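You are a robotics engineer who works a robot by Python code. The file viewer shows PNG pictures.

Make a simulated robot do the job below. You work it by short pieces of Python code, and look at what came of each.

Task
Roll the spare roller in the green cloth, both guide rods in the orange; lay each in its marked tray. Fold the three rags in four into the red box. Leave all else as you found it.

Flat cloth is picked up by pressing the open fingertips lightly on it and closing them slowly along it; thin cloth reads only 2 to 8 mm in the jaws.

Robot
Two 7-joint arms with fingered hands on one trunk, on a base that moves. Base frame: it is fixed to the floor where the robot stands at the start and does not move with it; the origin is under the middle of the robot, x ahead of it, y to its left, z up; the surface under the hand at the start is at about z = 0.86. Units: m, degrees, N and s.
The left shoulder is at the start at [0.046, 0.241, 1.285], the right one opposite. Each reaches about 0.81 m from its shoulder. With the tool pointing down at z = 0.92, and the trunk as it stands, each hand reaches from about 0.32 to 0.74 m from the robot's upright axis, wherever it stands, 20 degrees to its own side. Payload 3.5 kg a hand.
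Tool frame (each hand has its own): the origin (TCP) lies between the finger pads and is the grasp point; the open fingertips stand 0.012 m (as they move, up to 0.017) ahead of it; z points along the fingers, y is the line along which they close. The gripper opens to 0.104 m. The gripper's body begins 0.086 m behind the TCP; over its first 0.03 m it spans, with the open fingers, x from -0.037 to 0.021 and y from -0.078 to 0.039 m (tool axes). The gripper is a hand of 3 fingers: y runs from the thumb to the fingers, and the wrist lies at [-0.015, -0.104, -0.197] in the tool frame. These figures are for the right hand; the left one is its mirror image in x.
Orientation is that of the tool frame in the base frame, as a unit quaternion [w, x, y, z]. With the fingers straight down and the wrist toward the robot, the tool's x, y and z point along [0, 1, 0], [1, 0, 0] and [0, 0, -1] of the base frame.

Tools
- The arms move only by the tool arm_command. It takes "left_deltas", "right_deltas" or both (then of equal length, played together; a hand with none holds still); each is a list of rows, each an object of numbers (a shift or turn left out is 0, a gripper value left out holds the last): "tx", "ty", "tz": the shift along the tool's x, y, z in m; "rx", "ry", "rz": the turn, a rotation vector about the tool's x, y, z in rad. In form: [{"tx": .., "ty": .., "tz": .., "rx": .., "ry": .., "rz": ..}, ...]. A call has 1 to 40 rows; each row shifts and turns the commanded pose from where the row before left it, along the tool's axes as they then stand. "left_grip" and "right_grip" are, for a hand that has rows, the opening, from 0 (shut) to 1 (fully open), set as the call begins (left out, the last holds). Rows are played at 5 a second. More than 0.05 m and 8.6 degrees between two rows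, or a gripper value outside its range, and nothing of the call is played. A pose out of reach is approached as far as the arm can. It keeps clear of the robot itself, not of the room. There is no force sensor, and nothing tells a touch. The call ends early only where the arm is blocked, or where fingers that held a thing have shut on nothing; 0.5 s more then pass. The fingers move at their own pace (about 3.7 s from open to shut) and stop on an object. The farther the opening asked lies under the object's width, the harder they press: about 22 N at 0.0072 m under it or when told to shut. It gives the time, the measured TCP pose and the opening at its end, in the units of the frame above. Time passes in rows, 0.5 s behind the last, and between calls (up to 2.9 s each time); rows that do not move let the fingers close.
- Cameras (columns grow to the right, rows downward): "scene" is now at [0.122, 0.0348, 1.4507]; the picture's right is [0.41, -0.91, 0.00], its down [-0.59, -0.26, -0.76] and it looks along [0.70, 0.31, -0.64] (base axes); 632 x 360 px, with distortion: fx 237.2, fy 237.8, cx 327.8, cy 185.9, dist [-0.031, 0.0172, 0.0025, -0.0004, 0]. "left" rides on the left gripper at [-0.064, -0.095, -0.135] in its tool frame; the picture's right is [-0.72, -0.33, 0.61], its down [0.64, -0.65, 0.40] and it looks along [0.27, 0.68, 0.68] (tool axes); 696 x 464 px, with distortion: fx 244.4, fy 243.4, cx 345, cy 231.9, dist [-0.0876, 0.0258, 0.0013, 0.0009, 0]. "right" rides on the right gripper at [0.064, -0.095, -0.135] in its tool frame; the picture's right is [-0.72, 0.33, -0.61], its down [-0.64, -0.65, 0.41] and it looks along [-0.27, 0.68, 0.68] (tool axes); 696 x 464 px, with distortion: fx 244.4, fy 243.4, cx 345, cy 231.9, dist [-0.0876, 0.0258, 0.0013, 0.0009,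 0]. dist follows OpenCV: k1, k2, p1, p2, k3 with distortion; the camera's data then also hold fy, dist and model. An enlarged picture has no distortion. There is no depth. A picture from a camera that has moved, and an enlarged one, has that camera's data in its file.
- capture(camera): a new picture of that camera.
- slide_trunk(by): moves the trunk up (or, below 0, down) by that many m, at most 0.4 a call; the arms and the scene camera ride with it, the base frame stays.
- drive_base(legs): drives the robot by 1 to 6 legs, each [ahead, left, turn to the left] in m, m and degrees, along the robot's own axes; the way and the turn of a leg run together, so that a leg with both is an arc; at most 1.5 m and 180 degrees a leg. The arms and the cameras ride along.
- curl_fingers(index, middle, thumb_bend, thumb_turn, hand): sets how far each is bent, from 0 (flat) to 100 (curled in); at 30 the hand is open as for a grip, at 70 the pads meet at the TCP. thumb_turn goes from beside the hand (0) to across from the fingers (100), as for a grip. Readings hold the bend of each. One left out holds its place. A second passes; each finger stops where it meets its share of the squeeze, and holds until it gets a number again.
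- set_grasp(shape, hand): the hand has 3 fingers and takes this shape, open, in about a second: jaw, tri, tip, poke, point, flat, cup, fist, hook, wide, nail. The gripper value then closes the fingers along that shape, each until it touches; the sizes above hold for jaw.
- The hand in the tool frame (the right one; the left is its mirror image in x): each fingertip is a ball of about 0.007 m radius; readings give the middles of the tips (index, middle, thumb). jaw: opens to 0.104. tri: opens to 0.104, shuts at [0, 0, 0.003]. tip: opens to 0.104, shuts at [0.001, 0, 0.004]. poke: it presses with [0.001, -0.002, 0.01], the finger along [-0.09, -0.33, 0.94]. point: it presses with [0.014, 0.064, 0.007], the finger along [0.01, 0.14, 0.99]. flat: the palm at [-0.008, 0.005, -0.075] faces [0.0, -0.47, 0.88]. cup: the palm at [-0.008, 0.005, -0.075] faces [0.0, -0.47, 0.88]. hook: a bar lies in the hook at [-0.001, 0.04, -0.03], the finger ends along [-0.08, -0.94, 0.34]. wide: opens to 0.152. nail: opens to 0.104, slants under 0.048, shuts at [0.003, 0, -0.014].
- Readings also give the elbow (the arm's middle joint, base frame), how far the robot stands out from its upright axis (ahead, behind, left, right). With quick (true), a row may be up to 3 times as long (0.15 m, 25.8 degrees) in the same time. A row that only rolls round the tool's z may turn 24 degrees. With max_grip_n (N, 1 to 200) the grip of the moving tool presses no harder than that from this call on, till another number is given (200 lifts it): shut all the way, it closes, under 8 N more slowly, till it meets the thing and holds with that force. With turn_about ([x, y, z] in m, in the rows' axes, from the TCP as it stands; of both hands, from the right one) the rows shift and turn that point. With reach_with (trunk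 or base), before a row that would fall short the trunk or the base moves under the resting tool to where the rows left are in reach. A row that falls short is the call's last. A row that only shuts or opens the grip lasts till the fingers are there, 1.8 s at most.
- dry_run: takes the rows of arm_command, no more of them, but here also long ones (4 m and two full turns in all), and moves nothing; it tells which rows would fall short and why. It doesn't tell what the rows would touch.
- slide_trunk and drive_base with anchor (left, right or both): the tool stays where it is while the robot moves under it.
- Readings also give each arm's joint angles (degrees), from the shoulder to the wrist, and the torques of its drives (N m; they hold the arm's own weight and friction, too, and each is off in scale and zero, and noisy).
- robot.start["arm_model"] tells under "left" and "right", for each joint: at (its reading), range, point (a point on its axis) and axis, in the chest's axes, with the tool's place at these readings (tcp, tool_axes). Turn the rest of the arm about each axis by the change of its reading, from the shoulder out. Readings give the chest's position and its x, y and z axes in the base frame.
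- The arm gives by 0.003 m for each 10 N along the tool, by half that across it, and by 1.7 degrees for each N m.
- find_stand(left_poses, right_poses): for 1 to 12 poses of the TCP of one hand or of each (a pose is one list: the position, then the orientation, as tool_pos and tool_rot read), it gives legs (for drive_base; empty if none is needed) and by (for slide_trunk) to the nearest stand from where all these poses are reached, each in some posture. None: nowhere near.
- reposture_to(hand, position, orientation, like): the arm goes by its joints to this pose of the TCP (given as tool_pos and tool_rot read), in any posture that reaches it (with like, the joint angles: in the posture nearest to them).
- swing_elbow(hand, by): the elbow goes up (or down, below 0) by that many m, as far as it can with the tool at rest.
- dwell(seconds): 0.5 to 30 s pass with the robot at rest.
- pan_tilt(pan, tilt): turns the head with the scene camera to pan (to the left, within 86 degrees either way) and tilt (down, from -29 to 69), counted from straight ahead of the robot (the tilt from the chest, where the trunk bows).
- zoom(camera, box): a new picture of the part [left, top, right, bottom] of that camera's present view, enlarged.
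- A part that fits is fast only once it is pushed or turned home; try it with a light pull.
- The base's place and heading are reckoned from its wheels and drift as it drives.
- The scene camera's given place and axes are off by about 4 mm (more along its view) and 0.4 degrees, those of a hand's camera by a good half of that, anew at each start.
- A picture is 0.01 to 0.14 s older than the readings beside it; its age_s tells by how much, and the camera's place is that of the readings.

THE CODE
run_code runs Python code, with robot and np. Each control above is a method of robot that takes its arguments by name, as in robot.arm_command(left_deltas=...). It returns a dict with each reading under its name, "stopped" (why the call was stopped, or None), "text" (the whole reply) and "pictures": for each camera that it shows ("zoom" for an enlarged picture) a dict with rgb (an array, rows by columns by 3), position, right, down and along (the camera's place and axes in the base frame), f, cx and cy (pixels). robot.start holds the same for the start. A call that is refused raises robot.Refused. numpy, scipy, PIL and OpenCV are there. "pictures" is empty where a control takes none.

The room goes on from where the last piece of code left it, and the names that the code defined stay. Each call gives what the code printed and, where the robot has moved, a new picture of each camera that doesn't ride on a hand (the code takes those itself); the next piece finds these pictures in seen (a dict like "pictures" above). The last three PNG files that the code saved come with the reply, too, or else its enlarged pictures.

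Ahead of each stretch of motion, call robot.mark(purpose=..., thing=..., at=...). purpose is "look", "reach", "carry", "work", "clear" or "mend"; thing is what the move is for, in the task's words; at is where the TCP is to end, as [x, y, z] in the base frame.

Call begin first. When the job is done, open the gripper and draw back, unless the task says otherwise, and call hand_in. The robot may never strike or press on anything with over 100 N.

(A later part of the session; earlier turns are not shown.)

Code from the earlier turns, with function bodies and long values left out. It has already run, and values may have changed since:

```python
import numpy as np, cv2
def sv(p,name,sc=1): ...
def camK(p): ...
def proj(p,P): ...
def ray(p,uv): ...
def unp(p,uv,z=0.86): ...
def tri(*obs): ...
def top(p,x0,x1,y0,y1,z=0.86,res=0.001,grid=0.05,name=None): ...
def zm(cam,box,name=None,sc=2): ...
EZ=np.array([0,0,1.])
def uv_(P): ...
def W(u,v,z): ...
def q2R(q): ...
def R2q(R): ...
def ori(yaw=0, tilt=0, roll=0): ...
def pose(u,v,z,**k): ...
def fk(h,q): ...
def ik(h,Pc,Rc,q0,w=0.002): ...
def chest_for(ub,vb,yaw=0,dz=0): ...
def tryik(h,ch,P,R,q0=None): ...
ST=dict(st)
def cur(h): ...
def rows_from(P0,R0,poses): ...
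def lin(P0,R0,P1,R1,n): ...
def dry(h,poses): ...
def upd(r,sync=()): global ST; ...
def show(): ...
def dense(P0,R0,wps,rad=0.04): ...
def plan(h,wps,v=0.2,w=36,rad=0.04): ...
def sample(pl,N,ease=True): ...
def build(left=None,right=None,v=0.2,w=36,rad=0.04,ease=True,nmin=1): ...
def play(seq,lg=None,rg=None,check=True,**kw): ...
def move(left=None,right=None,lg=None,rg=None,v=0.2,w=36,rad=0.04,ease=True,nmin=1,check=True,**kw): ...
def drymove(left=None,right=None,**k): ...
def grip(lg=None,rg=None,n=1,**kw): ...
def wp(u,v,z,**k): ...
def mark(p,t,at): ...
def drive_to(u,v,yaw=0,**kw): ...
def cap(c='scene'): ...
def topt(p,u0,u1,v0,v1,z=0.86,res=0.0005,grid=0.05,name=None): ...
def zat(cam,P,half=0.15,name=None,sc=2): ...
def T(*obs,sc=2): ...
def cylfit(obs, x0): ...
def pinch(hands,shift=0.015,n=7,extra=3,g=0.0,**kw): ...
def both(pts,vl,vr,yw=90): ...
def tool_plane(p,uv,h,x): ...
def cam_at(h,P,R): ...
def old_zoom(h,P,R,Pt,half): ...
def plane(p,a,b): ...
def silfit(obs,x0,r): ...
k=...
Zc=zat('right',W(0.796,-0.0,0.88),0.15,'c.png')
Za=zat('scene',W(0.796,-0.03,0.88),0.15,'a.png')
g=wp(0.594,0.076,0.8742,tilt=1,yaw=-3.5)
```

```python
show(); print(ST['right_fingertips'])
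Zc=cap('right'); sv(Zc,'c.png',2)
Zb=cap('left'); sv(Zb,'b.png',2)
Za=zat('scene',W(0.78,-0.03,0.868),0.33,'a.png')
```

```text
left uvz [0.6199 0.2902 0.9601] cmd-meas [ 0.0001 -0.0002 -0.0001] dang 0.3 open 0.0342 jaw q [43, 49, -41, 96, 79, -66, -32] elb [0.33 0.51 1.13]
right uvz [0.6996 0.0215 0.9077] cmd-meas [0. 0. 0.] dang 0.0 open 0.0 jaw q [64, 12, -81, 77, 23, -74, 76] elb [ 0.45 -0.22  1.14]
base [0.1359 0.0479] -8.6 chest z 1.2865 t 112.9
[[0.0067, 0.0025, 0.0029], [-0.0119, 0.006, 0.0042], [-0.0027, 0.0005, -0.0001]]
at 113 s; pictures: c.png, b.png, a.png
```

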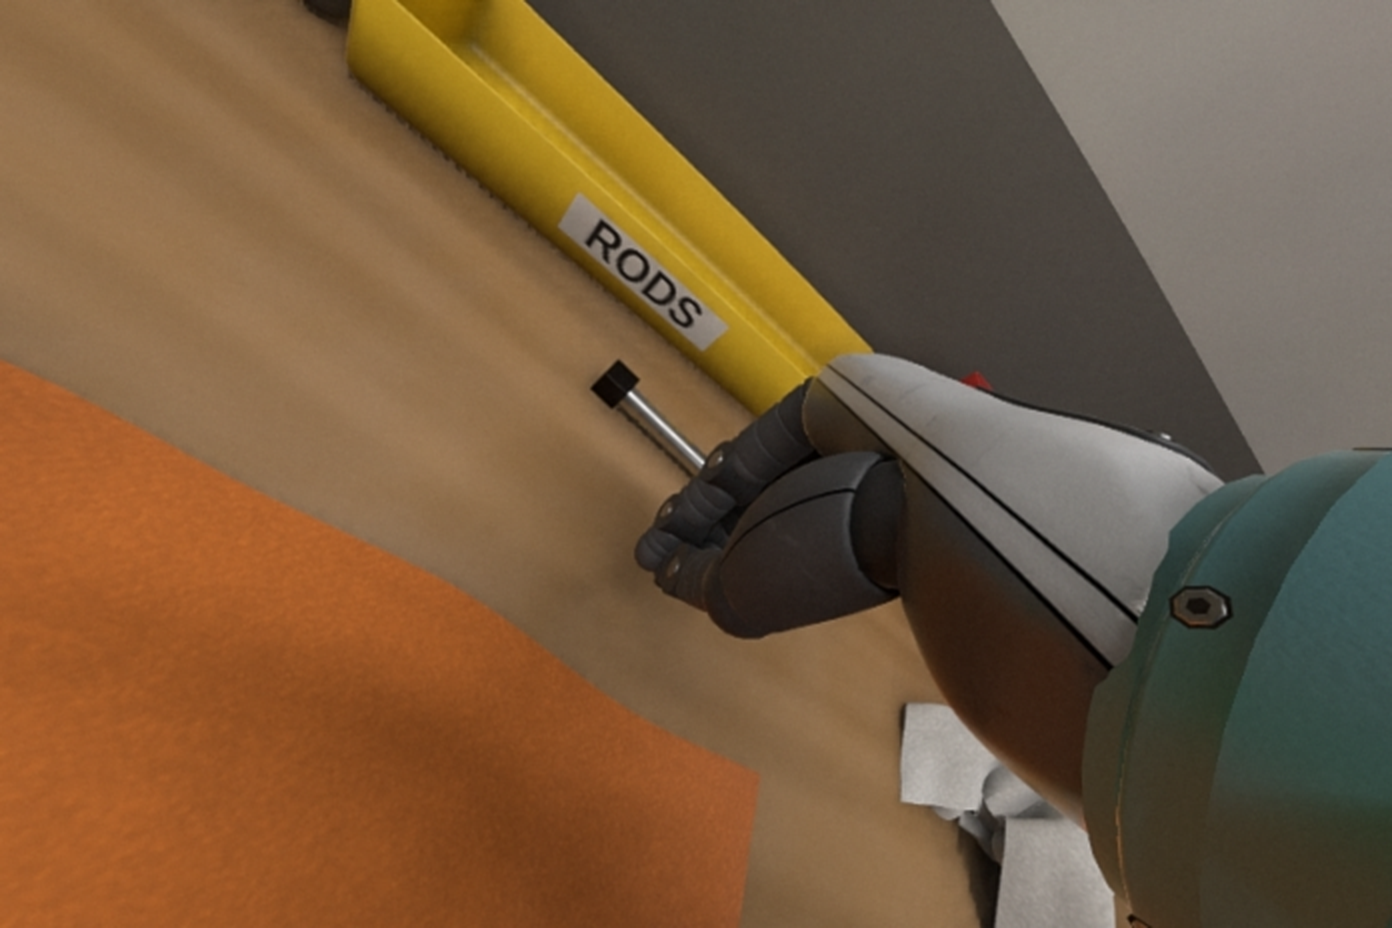

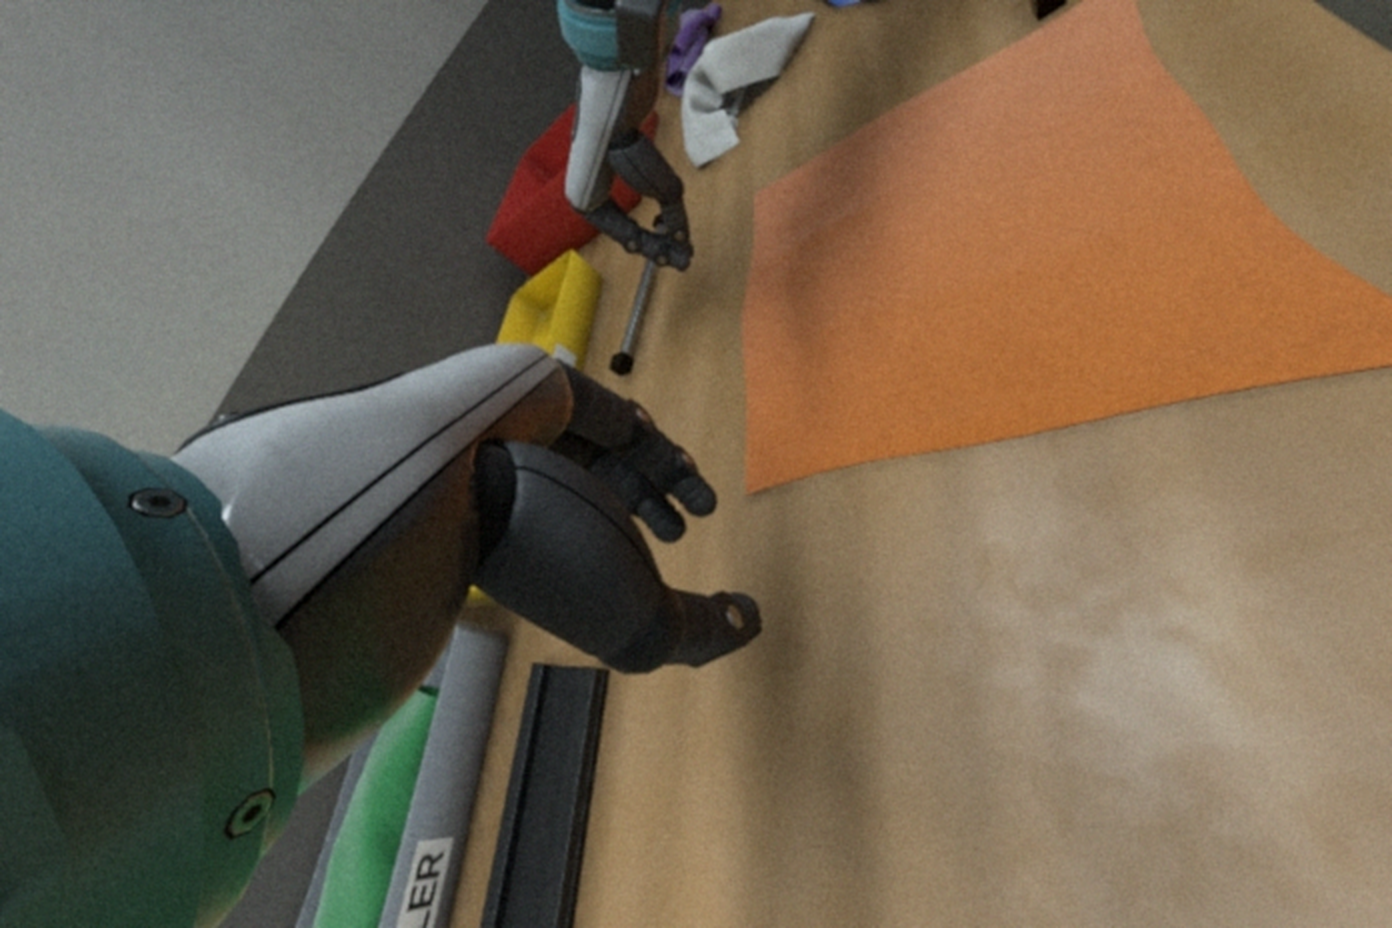

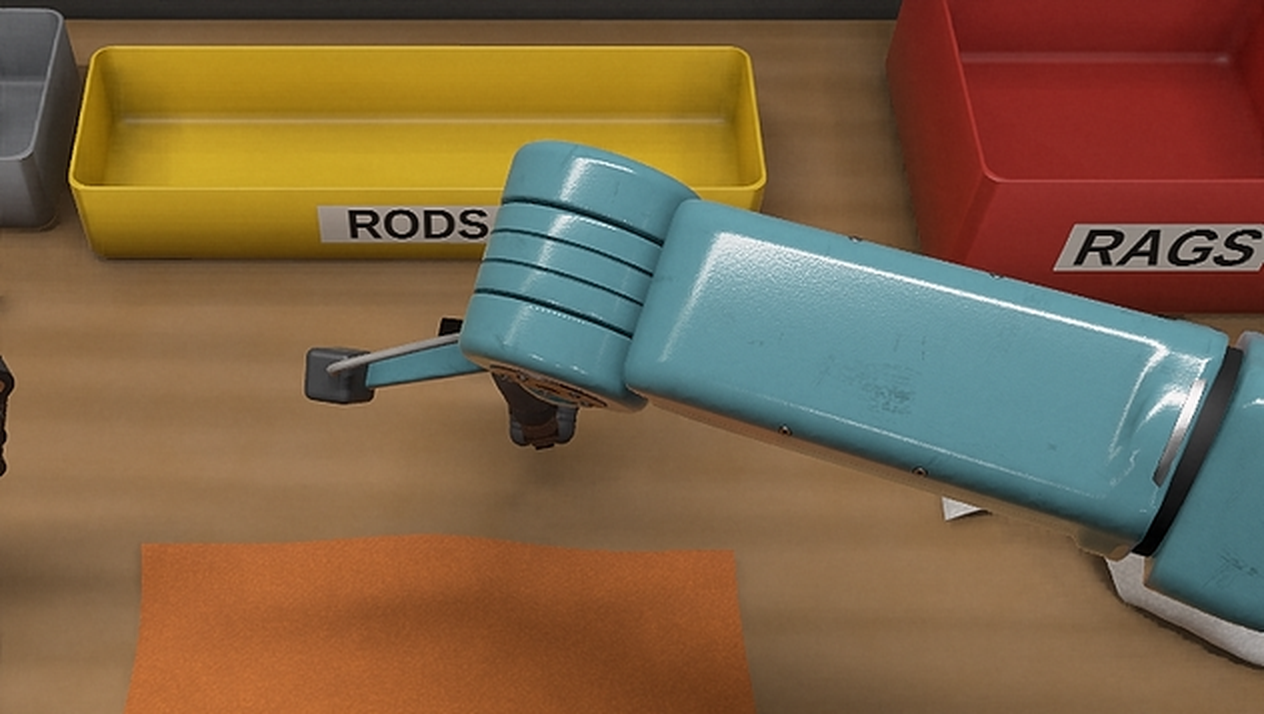

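```python
print(uv_(unp(Zc,np.array([(614,384),(700,465)])/2,0.8675)),uv_(unp(Zb,np.array([(622,362),(658,220),(645,280)])/2,0.8675)))
mark('mend','guide rod',W(0.793,-0.028,0.87))
upd(robot.set_grasp(shape='nail',hand='right'))
print(ST['right_fingertips'],ST['right_opening'])
move(right=[wp(0.74,0.0,0.915,tilt=1,yaw=-7),wp(0.792,-0.028,0.90,tilt=1,yaw=-8)],rg=0.23,nmin=14,v=0.1)
show(); print(ST['right_fingertips'])
Zc=zat('right',W(0.796,-0.0,0.868),0.15,'c.png')
Za=zat('scene',W(0.796,-0.03,0.868),0.15,'a.png')
Zb=zat('left',W(0.796,-0.03,0.88),0.1,'b.png')
```

```text
[[7.970e-01 6.350e-02 8.675e-01]
 [7.883e-01 6.000e-04 8.675e-01]] [[ 0.802   0.0575  0.8675]
 [ 0.7866 -0.1372  0.8675]
 [ 0.7901 -0.0434  0.8675]]
[[0.002, 0.0569, 0.0028], [-0.0093, -0.0034, -0.0459], [-0.0009, -0.0552, 0.0027]] 0.0923
left uvz [0.6199 0.2903 0.96  ] cmd-meas [ 0.0001 -0.0003  0.    ] dang 0.3 open 0.0342 jaw q [43, 49, -41, 96, 78, -66, -32] elb [0.33 0.51 1.13]
right uvz [ 0.7916 -0.0275  0.9   ] cmd-meas [ 0.0004 -0.0005  0.    ] dang 0.2 open 0.0243 nail q [68, 4, -76, 45, 30, -57, 61] elb [ 0.46 -0.18  1.16]
base [0.1359 0.048 ] -8.6 chest z 1.2865 t 117.1
[[0.0016, 0.0193, -0.0136], [-0.0089, -0.004, -0.0464], [0.0017, -0.0201, -0.0148]]
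at 117 s; pictures: scene, c.png, a.png, b.png
```

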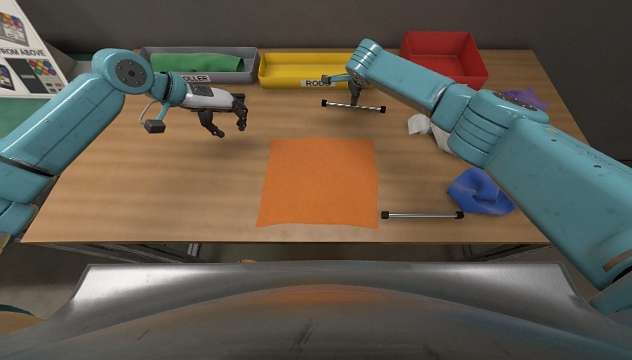

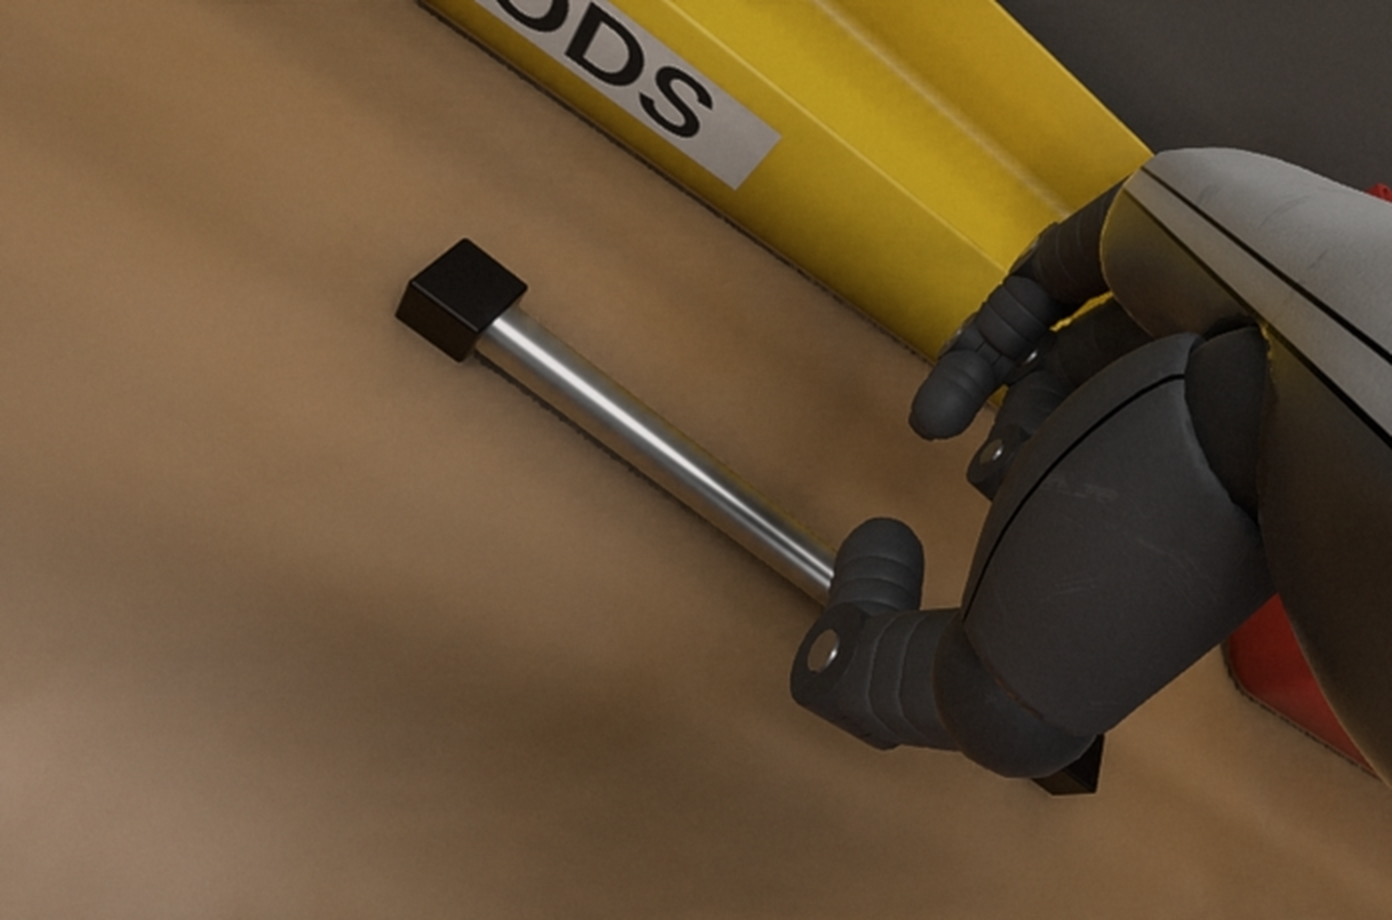

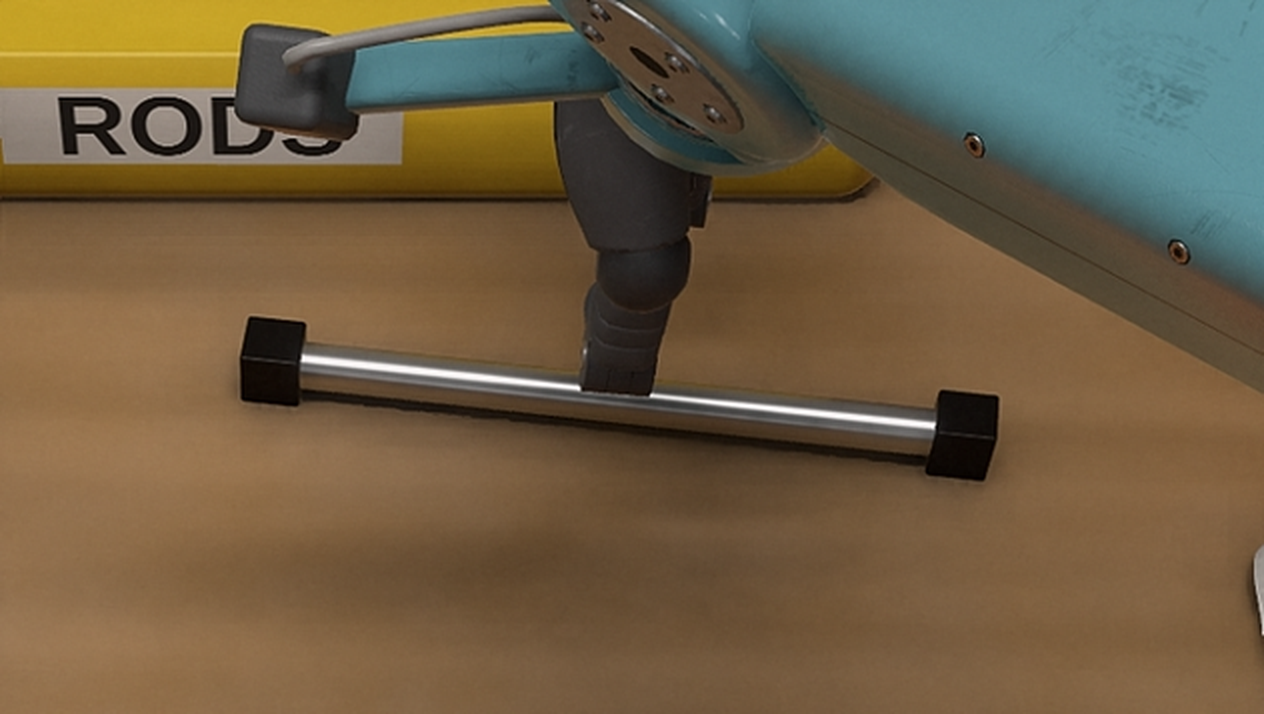

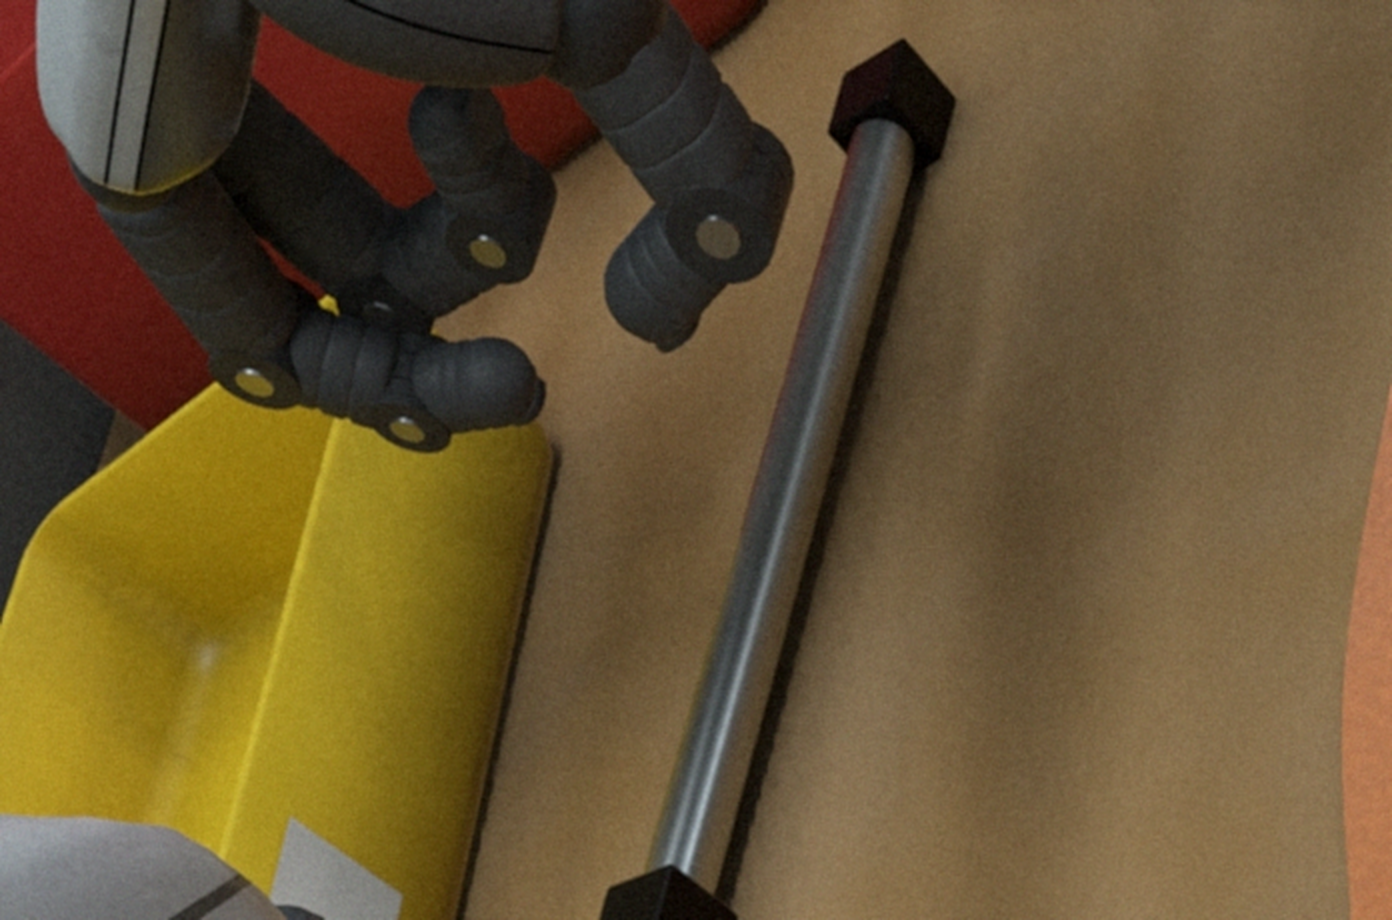

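```python
e1=(unp(Za,np.array([(241,401),(985,479)])/2,0.86)+unp(Zc,np.array([(395,316),(1053,795)])/2,0.86))/2
e=uv_(e1); print(e); c=e.mean(0); yw=-np.degrees(np.arctan((e[0,0]-e[1,0])/(e[0,1]-e[1,1]))); print(c,yw)
R=ori(yaw=yw,tilt=0); Pc=W(c[0],c[1],0)+R.apply([0,0.0075,0])-R.apply([0.002,-0.0004,0])
Pc[2]=0.8535
print(uv_(Pc),drymove(right=[(Pc,R)]))
mark('mend','guide rod',Pc)
move(right=[(Pc+EZ*0.025,R),(Pc,R)],v=0.05,rad=0.008)
show()
Zb=zat('left',W(0.79,-0.03,0.87),0.06,'b.png')
```

```text
[[ 0.7912  0.0733  0.86  ]
 [ 0.7636 -0.1245  0.86  ]]
[ 0.7774 -0.0256  0.86  ] -7.943471810590433
[ 0.7849 -0.0287  0.8535] every row is in reach
right fingertips at the last pose, as now bent (base frame): [[0.79, -0.155, 0.867], [0.764, -0.158, 0.9], [0.752, -0.143, 0.868]]
left uvz [0.6199 0.2902 0.9601] cmd-meas [ 0.0001 -0.0002 -0.0001] dang 0.3 open 0.0342 jaw q [43, 49, -41, 96, 78, -66, -32] elb [0.33 0.51 1.13]
right uvz [ 0.785  -0.0285  0.8534] cmd-meas [-0.0001 -0.0002  0.0001] dang 0.4 open 0.0243 nail q [65, 0, -76, 34, 29, -49, 60] elb [ 0.45 -0.16  1.14]
base [0.1359 0.0479] -8.6 chest z 1.2865 t 118.9
at 119 s; pictures: scene, b.png
```

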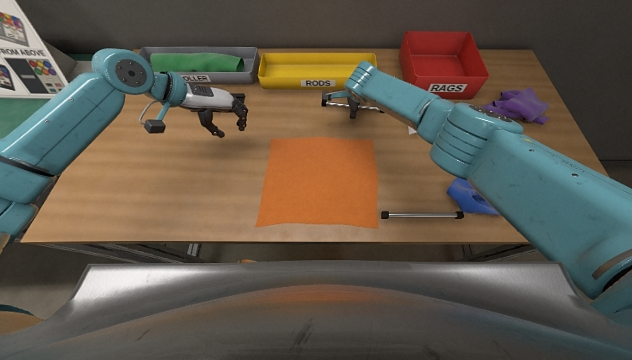

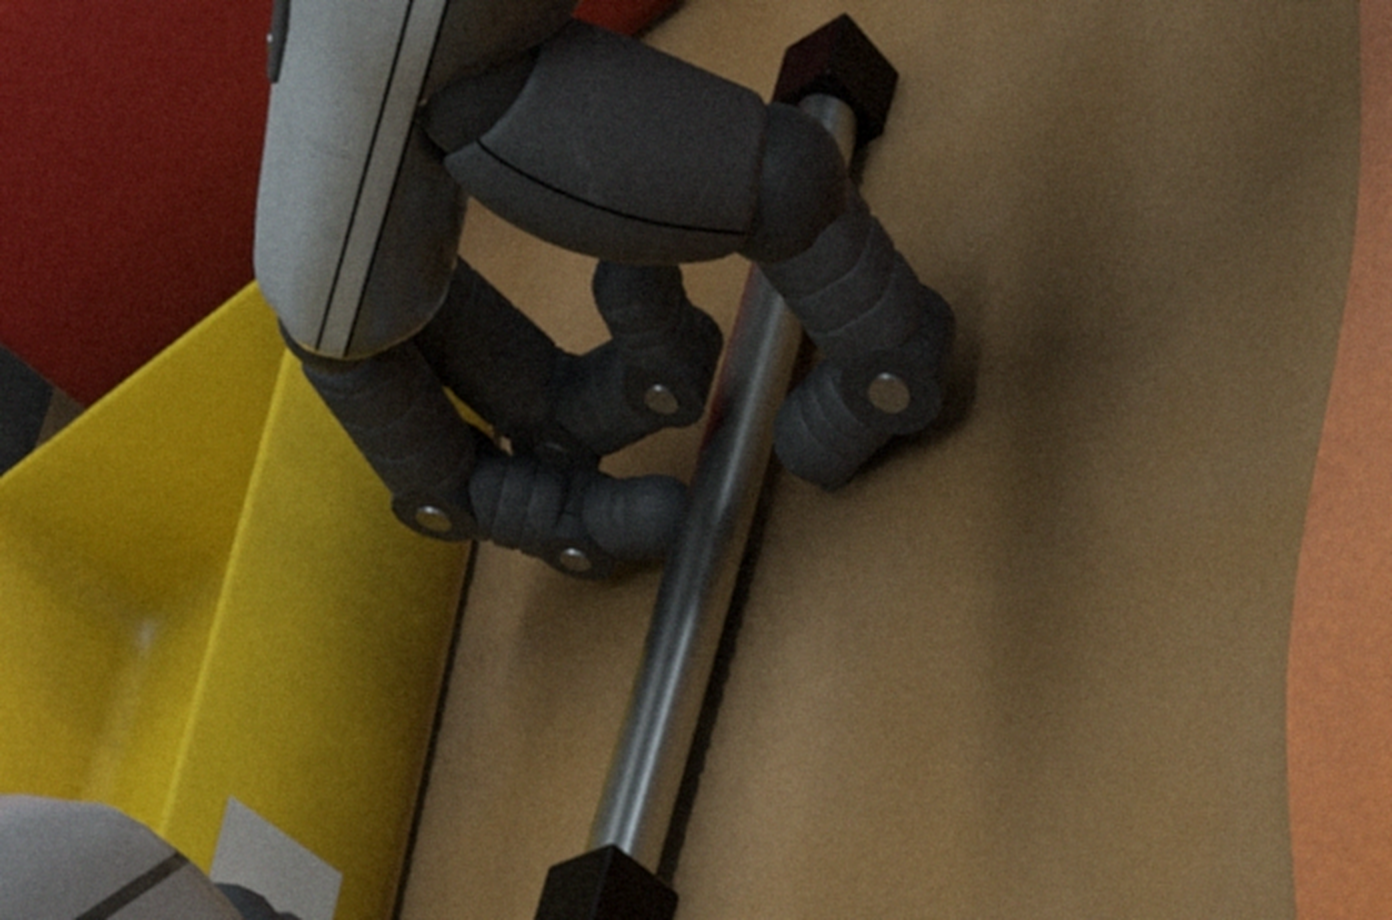

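```python
Pc[2]=0.8518
play({'right':[(Pc,R)]*2},check=False); show()
grip(rg=0.0,n=8,max_grip_n=5)
show(); print(ST['right_fingertips'])
mark('carry','guide rod',W(0.594,0.075,0.856))
play({'right':[(Pc+EZ*0.007,R),(Pc+EZ*0.014,R)]},check=False)
show(); print(ST['right_fingertips'])
Zb=zat('left',W(0.79,-0.03,0.88),0.1,'b.png')
Za=zat('scene',W(0.79,-0.03,0.88),0.15,'a.png')
Zc=zat('right',W(0.79,-0.0,0.88),0.15,'c.png')
```

```text
left uvz [0.6197 0.2901 0.9602] cmd-meas [ 0.0003 -0.0001 -0.0002] dang 0.3 open 0.0342 jaw q [43, 49, -41, 96, 79, -66, -32] elb [0.33 0.51 1.13]
right uvz [ 0.7852 -0.0285  0.8528] cmd-meas [-0.0003 -0.0002 -0.001 ] dang 0.4 open 0.0245 nail q [65, 0, -76, 34, 29, -49, 60] elb [ 0.45 -0.16  1.14]
base [0.1359 0.0479] -8.6 chest z 1.2866 t 119.4
left uvz [0.6199 0.29   0.9602] cmd-meas [ 0.0001  0.     -0.0002] dang 0.3 open 0.0342 jaw q [43, 49, -41, 96, 79, -66, -32] elb [0.33 0.51 1.13]
right uvz [ 0.7855 -0.0289  0.8527] cmd-meas [-0.0006  0.0002 -0.0009] dang 0.4 open 0.0078 nail q [65, 0, -76, 34, 28, -49, 60] elb [ 0.45 -0.16  1.14]
base [0.1359 0.0479] -8.6 chest z 1.2865 t 122.2
[[0.0046, 0.0104, -0.0142], [-0.0091, -0.0033, -0.0563], [0.003, -0.0127, -0.0147]]
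left uvz [0.6201 0.2902 0.9601] cmd-meas [-0.0001 -0.0002 -0.0001] dang 0.3 open 0.0342 jaw q [43, 49, -41, 96, 79, -66, -32] elb [0.33 0.51 1.13]
right uvz [ 0.7843 -0.0288  0.8657] cmd-meas [0.0006 0.0001 0.0001] dang 0.4 open 0.0072 nail q [65, 2, -75, 39, 28, -53, 60] elb [ 0.45 -0.17  1.14]
base [0.1359 0.048 ] -8.6 chest z 1.2865 t 123.1
[[0.0046, 0.0104, -0.0142], [-0.0091, -0.0033, -0.0563], [0.003, -0.0127, -0.0147]]
at 123 s; pictures: scene, b.png, a.png, c.png
```

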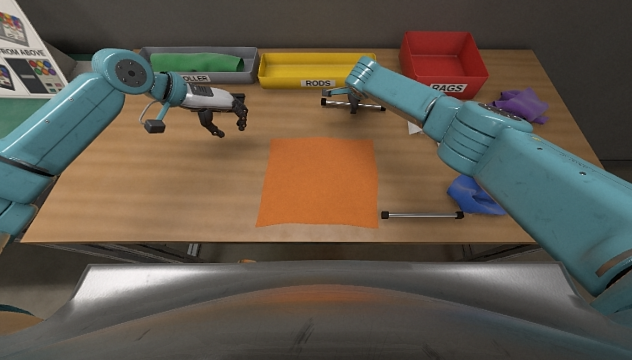

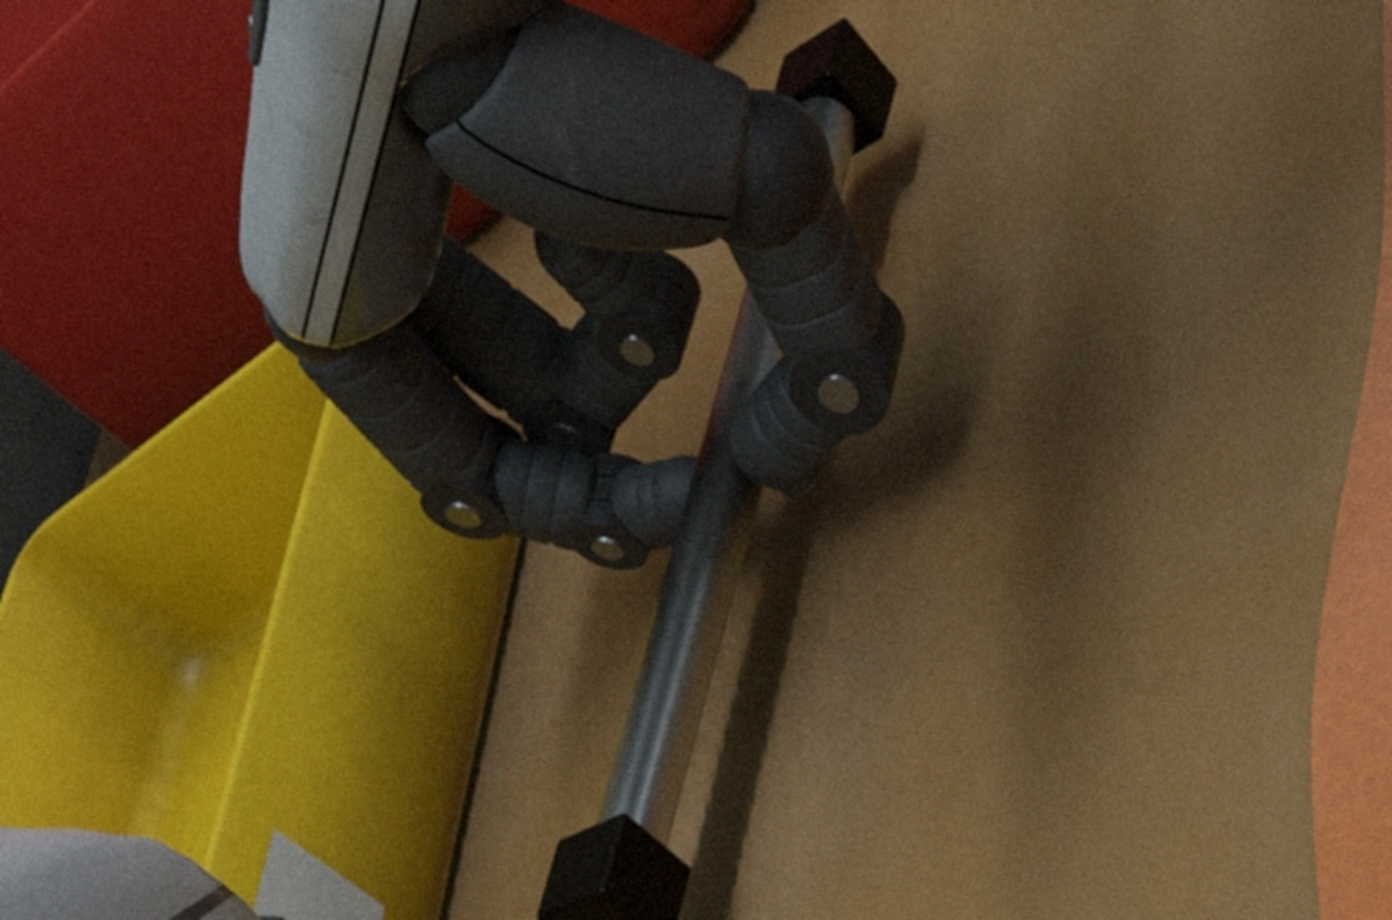

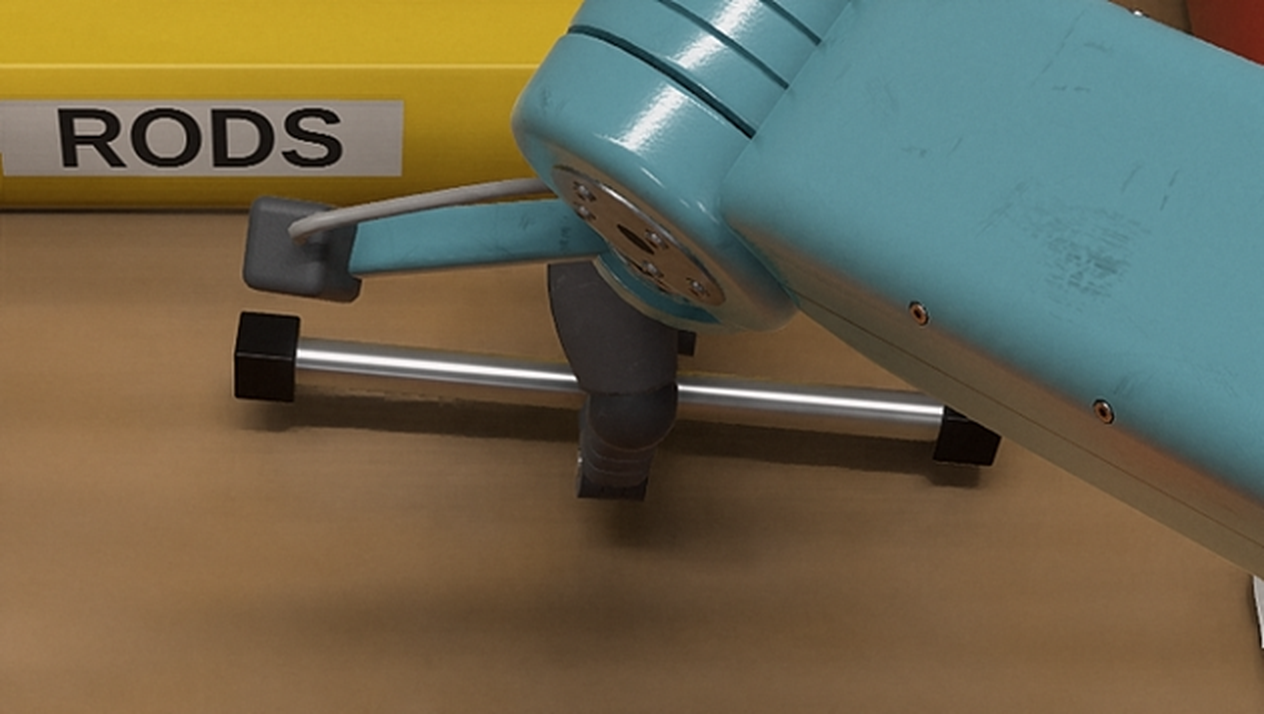

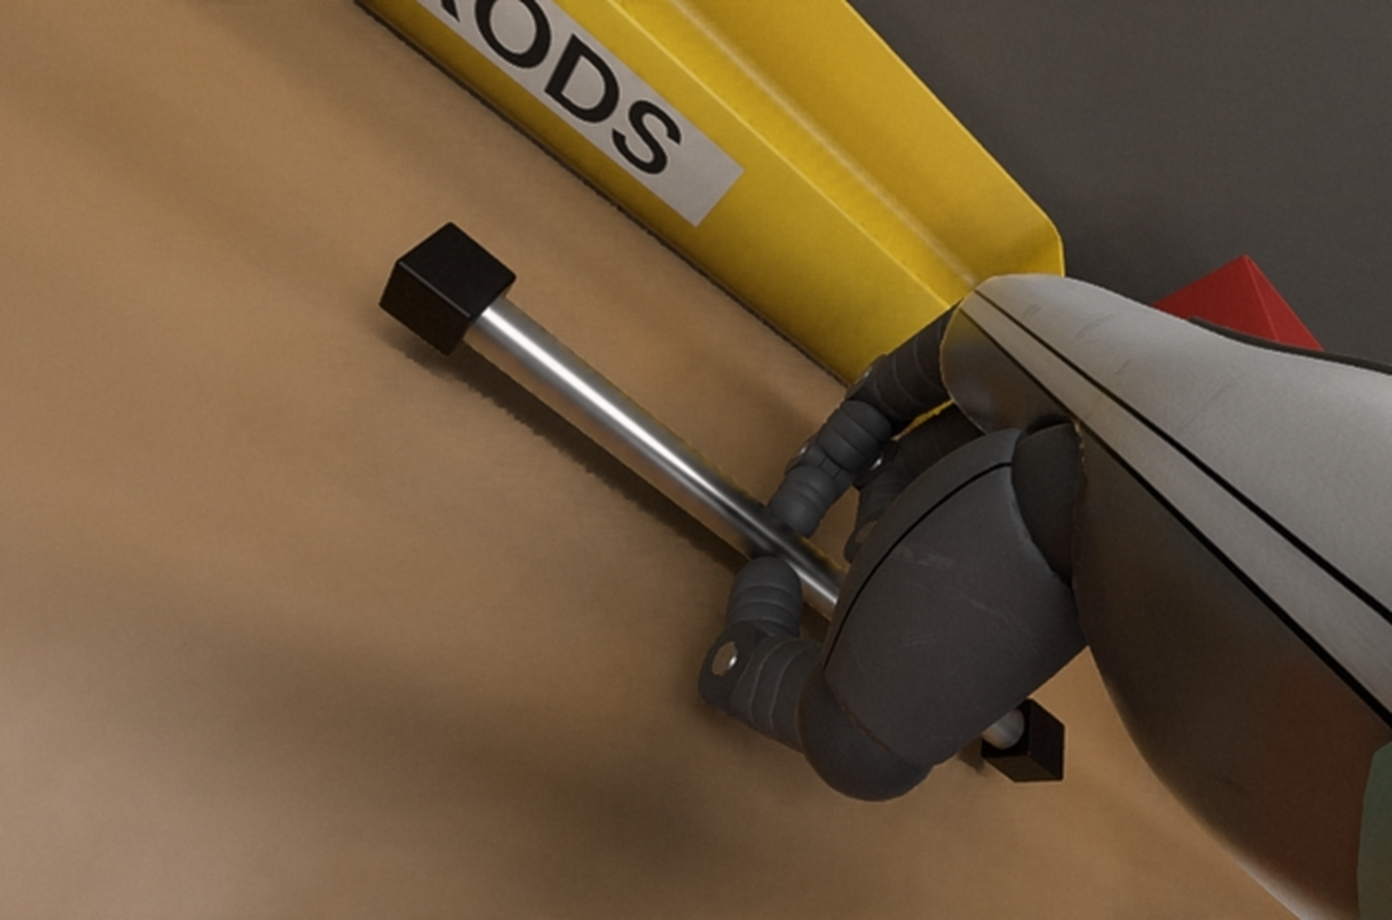

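```python
g=wp(0.595,0.072,0.8552,yaw=-1.4)
mark('carry','guide rod',g)
move(right=[wp(0.60,0.070,0.867,yaw=-1.6),g],v=0.08,rad=0.008)
show(); print(ST['right_fingertips'])
mark('clear','guide rod',g)
grip(rg=0.23,n=4)
Za=zat('scene',W(0.53,-0.03,0.868),0.33,'a.png')
Zc=zat('right',W(0.595,0.08,0.868),0.17,'c.png')
```

```text
left uvz [0.62   0.2901 0.9601] cmd-meas [ 0.     -0.0001 -0.0001] dang 0.3 open 0.0342 jaw q [43, 49, -41, 96, 79, -66, -32] elb [0.33 0.51 1.13]
right uvz [0.5943 0.0724 0.855 ] cmd-meas [ 0.0007 -0.0004  0.0002] dang 0.2 open 0.0072 nail q [54, 9, -86, 88, 14, -81, 85] elb [ 0.42 -0.21  1.09]
base [0.1359 0.0479] -8.6 chest z 1.2863 t 126.8
[[0.0046, 0.0104, -0.0142], [-0.0091, -0.0033, -0.0563], [0.003, -0.0127, -0.0147]]
at 129 s; pictures: scene, a.png, c.png
```

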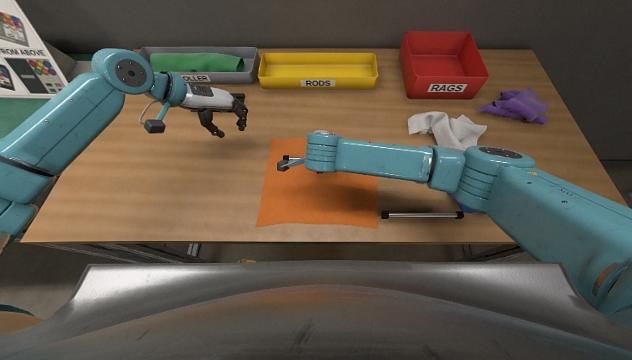

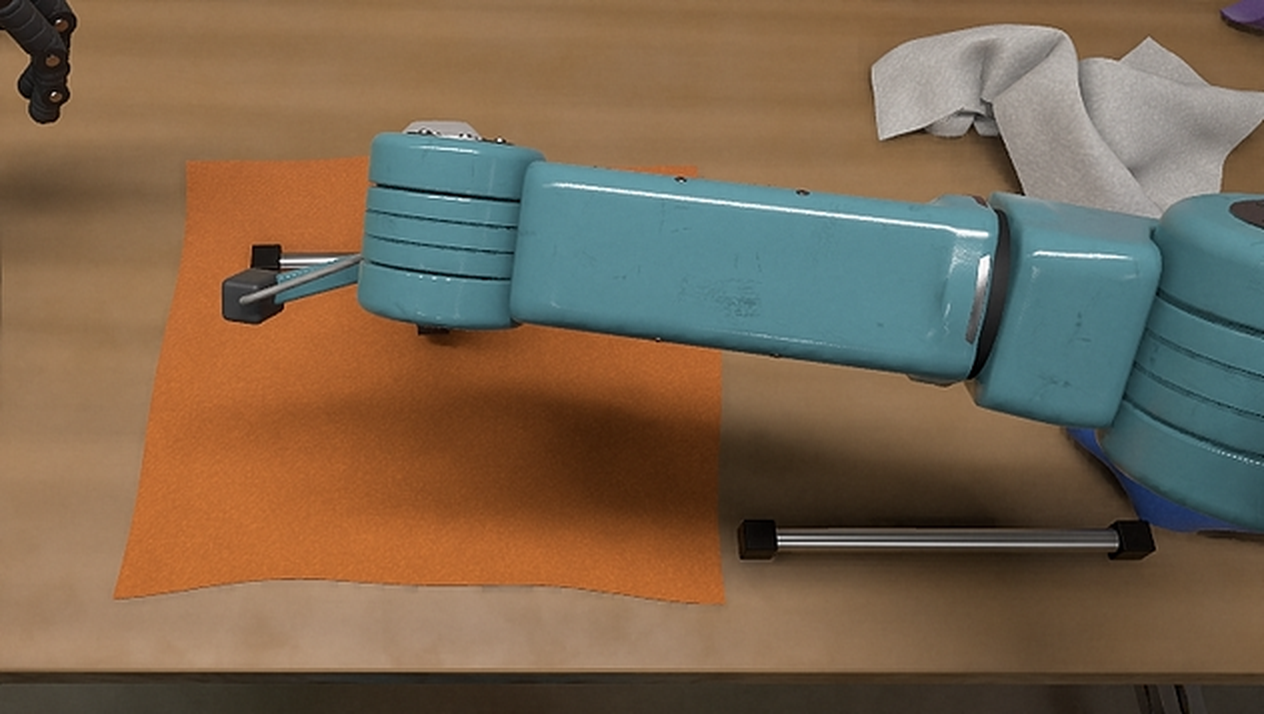

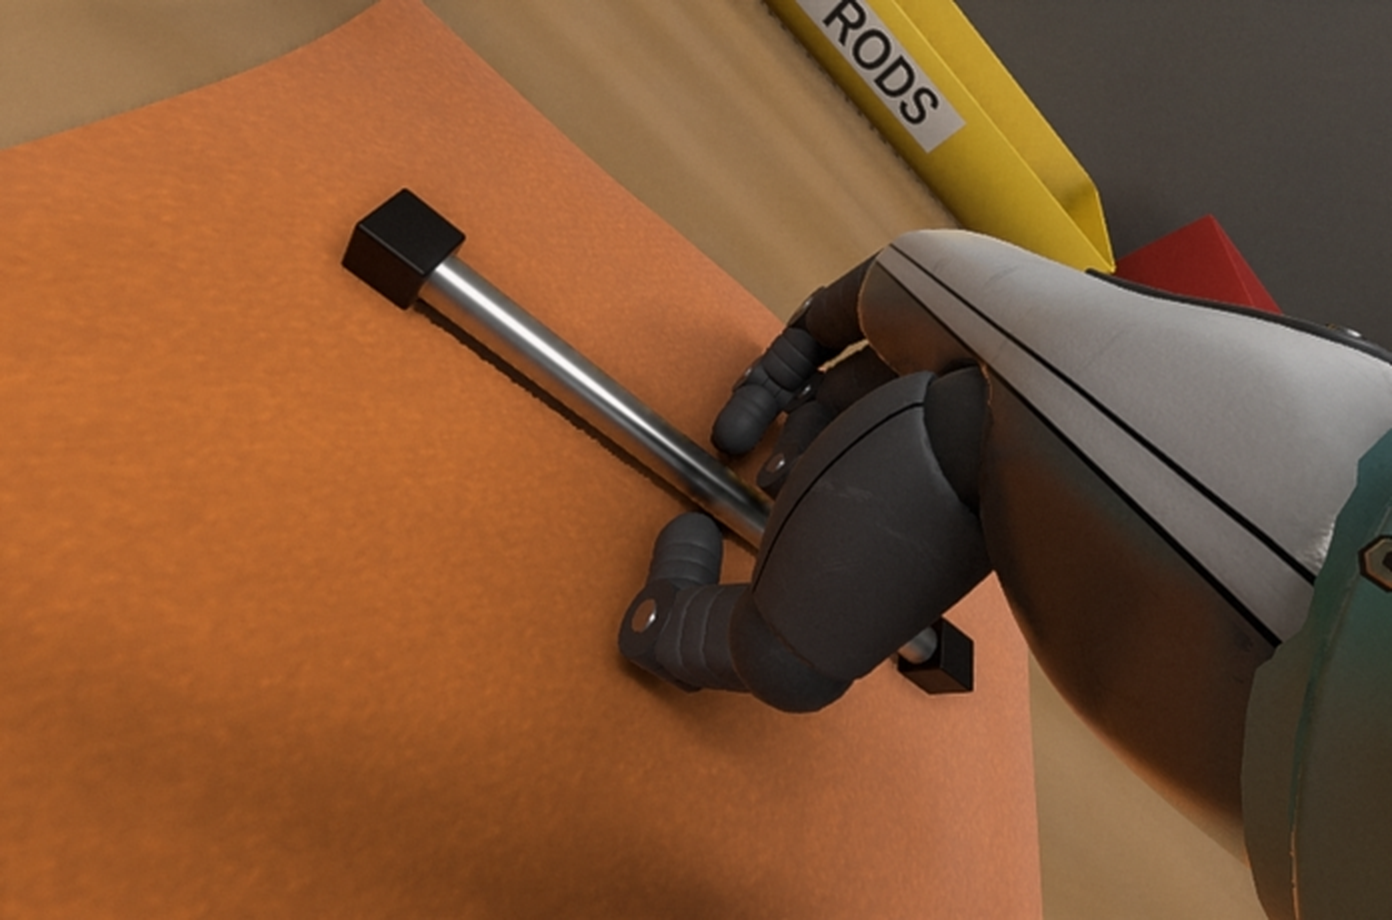

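```python
print(uv_(unp(Za,np.array([(739,559),(1147,559)])/2,0.86)),uv_(unp(Zc,np.array([(342,263),(933,693)])/2,0.8615)))
g1=wp(0.433,-0.181,0.852)
k=dict(right=[wp(0.592,0.070,0.884,yaw=-1),wp(0.455,-0.165,0.884),wp(0.433,-0.181,0.872)])
print(drymove(right=k['right']+[g1]))
mark('reach','guide rod',g1)
move(**k,v=0.2,rad=0.012)
show()
Zc=zat('right',W(0.433,-0.17,0.868),0.17,'c.png')
Za=zat('scene',W(0.53,-0.03,0.868),0.33,'a.png')
```

```text
[[ 0.4245 -0.0793  0.86  ]
 [ 0.4256 -0.2818  0.86  ]] [[ 0.5809  0.1735  0.8615]
 [ 0.5846 -0.0289  0.8615]]
every row is in reach
right fingertips at the last pose, as now bent (base frame): [[0.419, -0.247, 0.866], [0.394, -0.255, 0.899], [0.38, -0.242, 0.867]]
left uvz [0.6199 0.2902 0.96  ] cmd-meas [ 0.0001 -0.0002  0.    ] dang 0.3 open 0.0342 jaw q [43, 49, -41, 96, 79, -66, -32] elb [0.33 0.51 1.13]
right uvz [ 0.4329 -0.181   0.8714] cmd-meas [0.0001 0.     0.0006] dang 0.3 open 0.0245 nail q [40, 66, -93, 138, -4, -72, 93] elb [ 0.27 -0.45  1.16]
base [0.1359 0.048 ] -8.6 chest z 1.2864 t 131.3
at 131 s; pictures: scene, c.png, a.png
```

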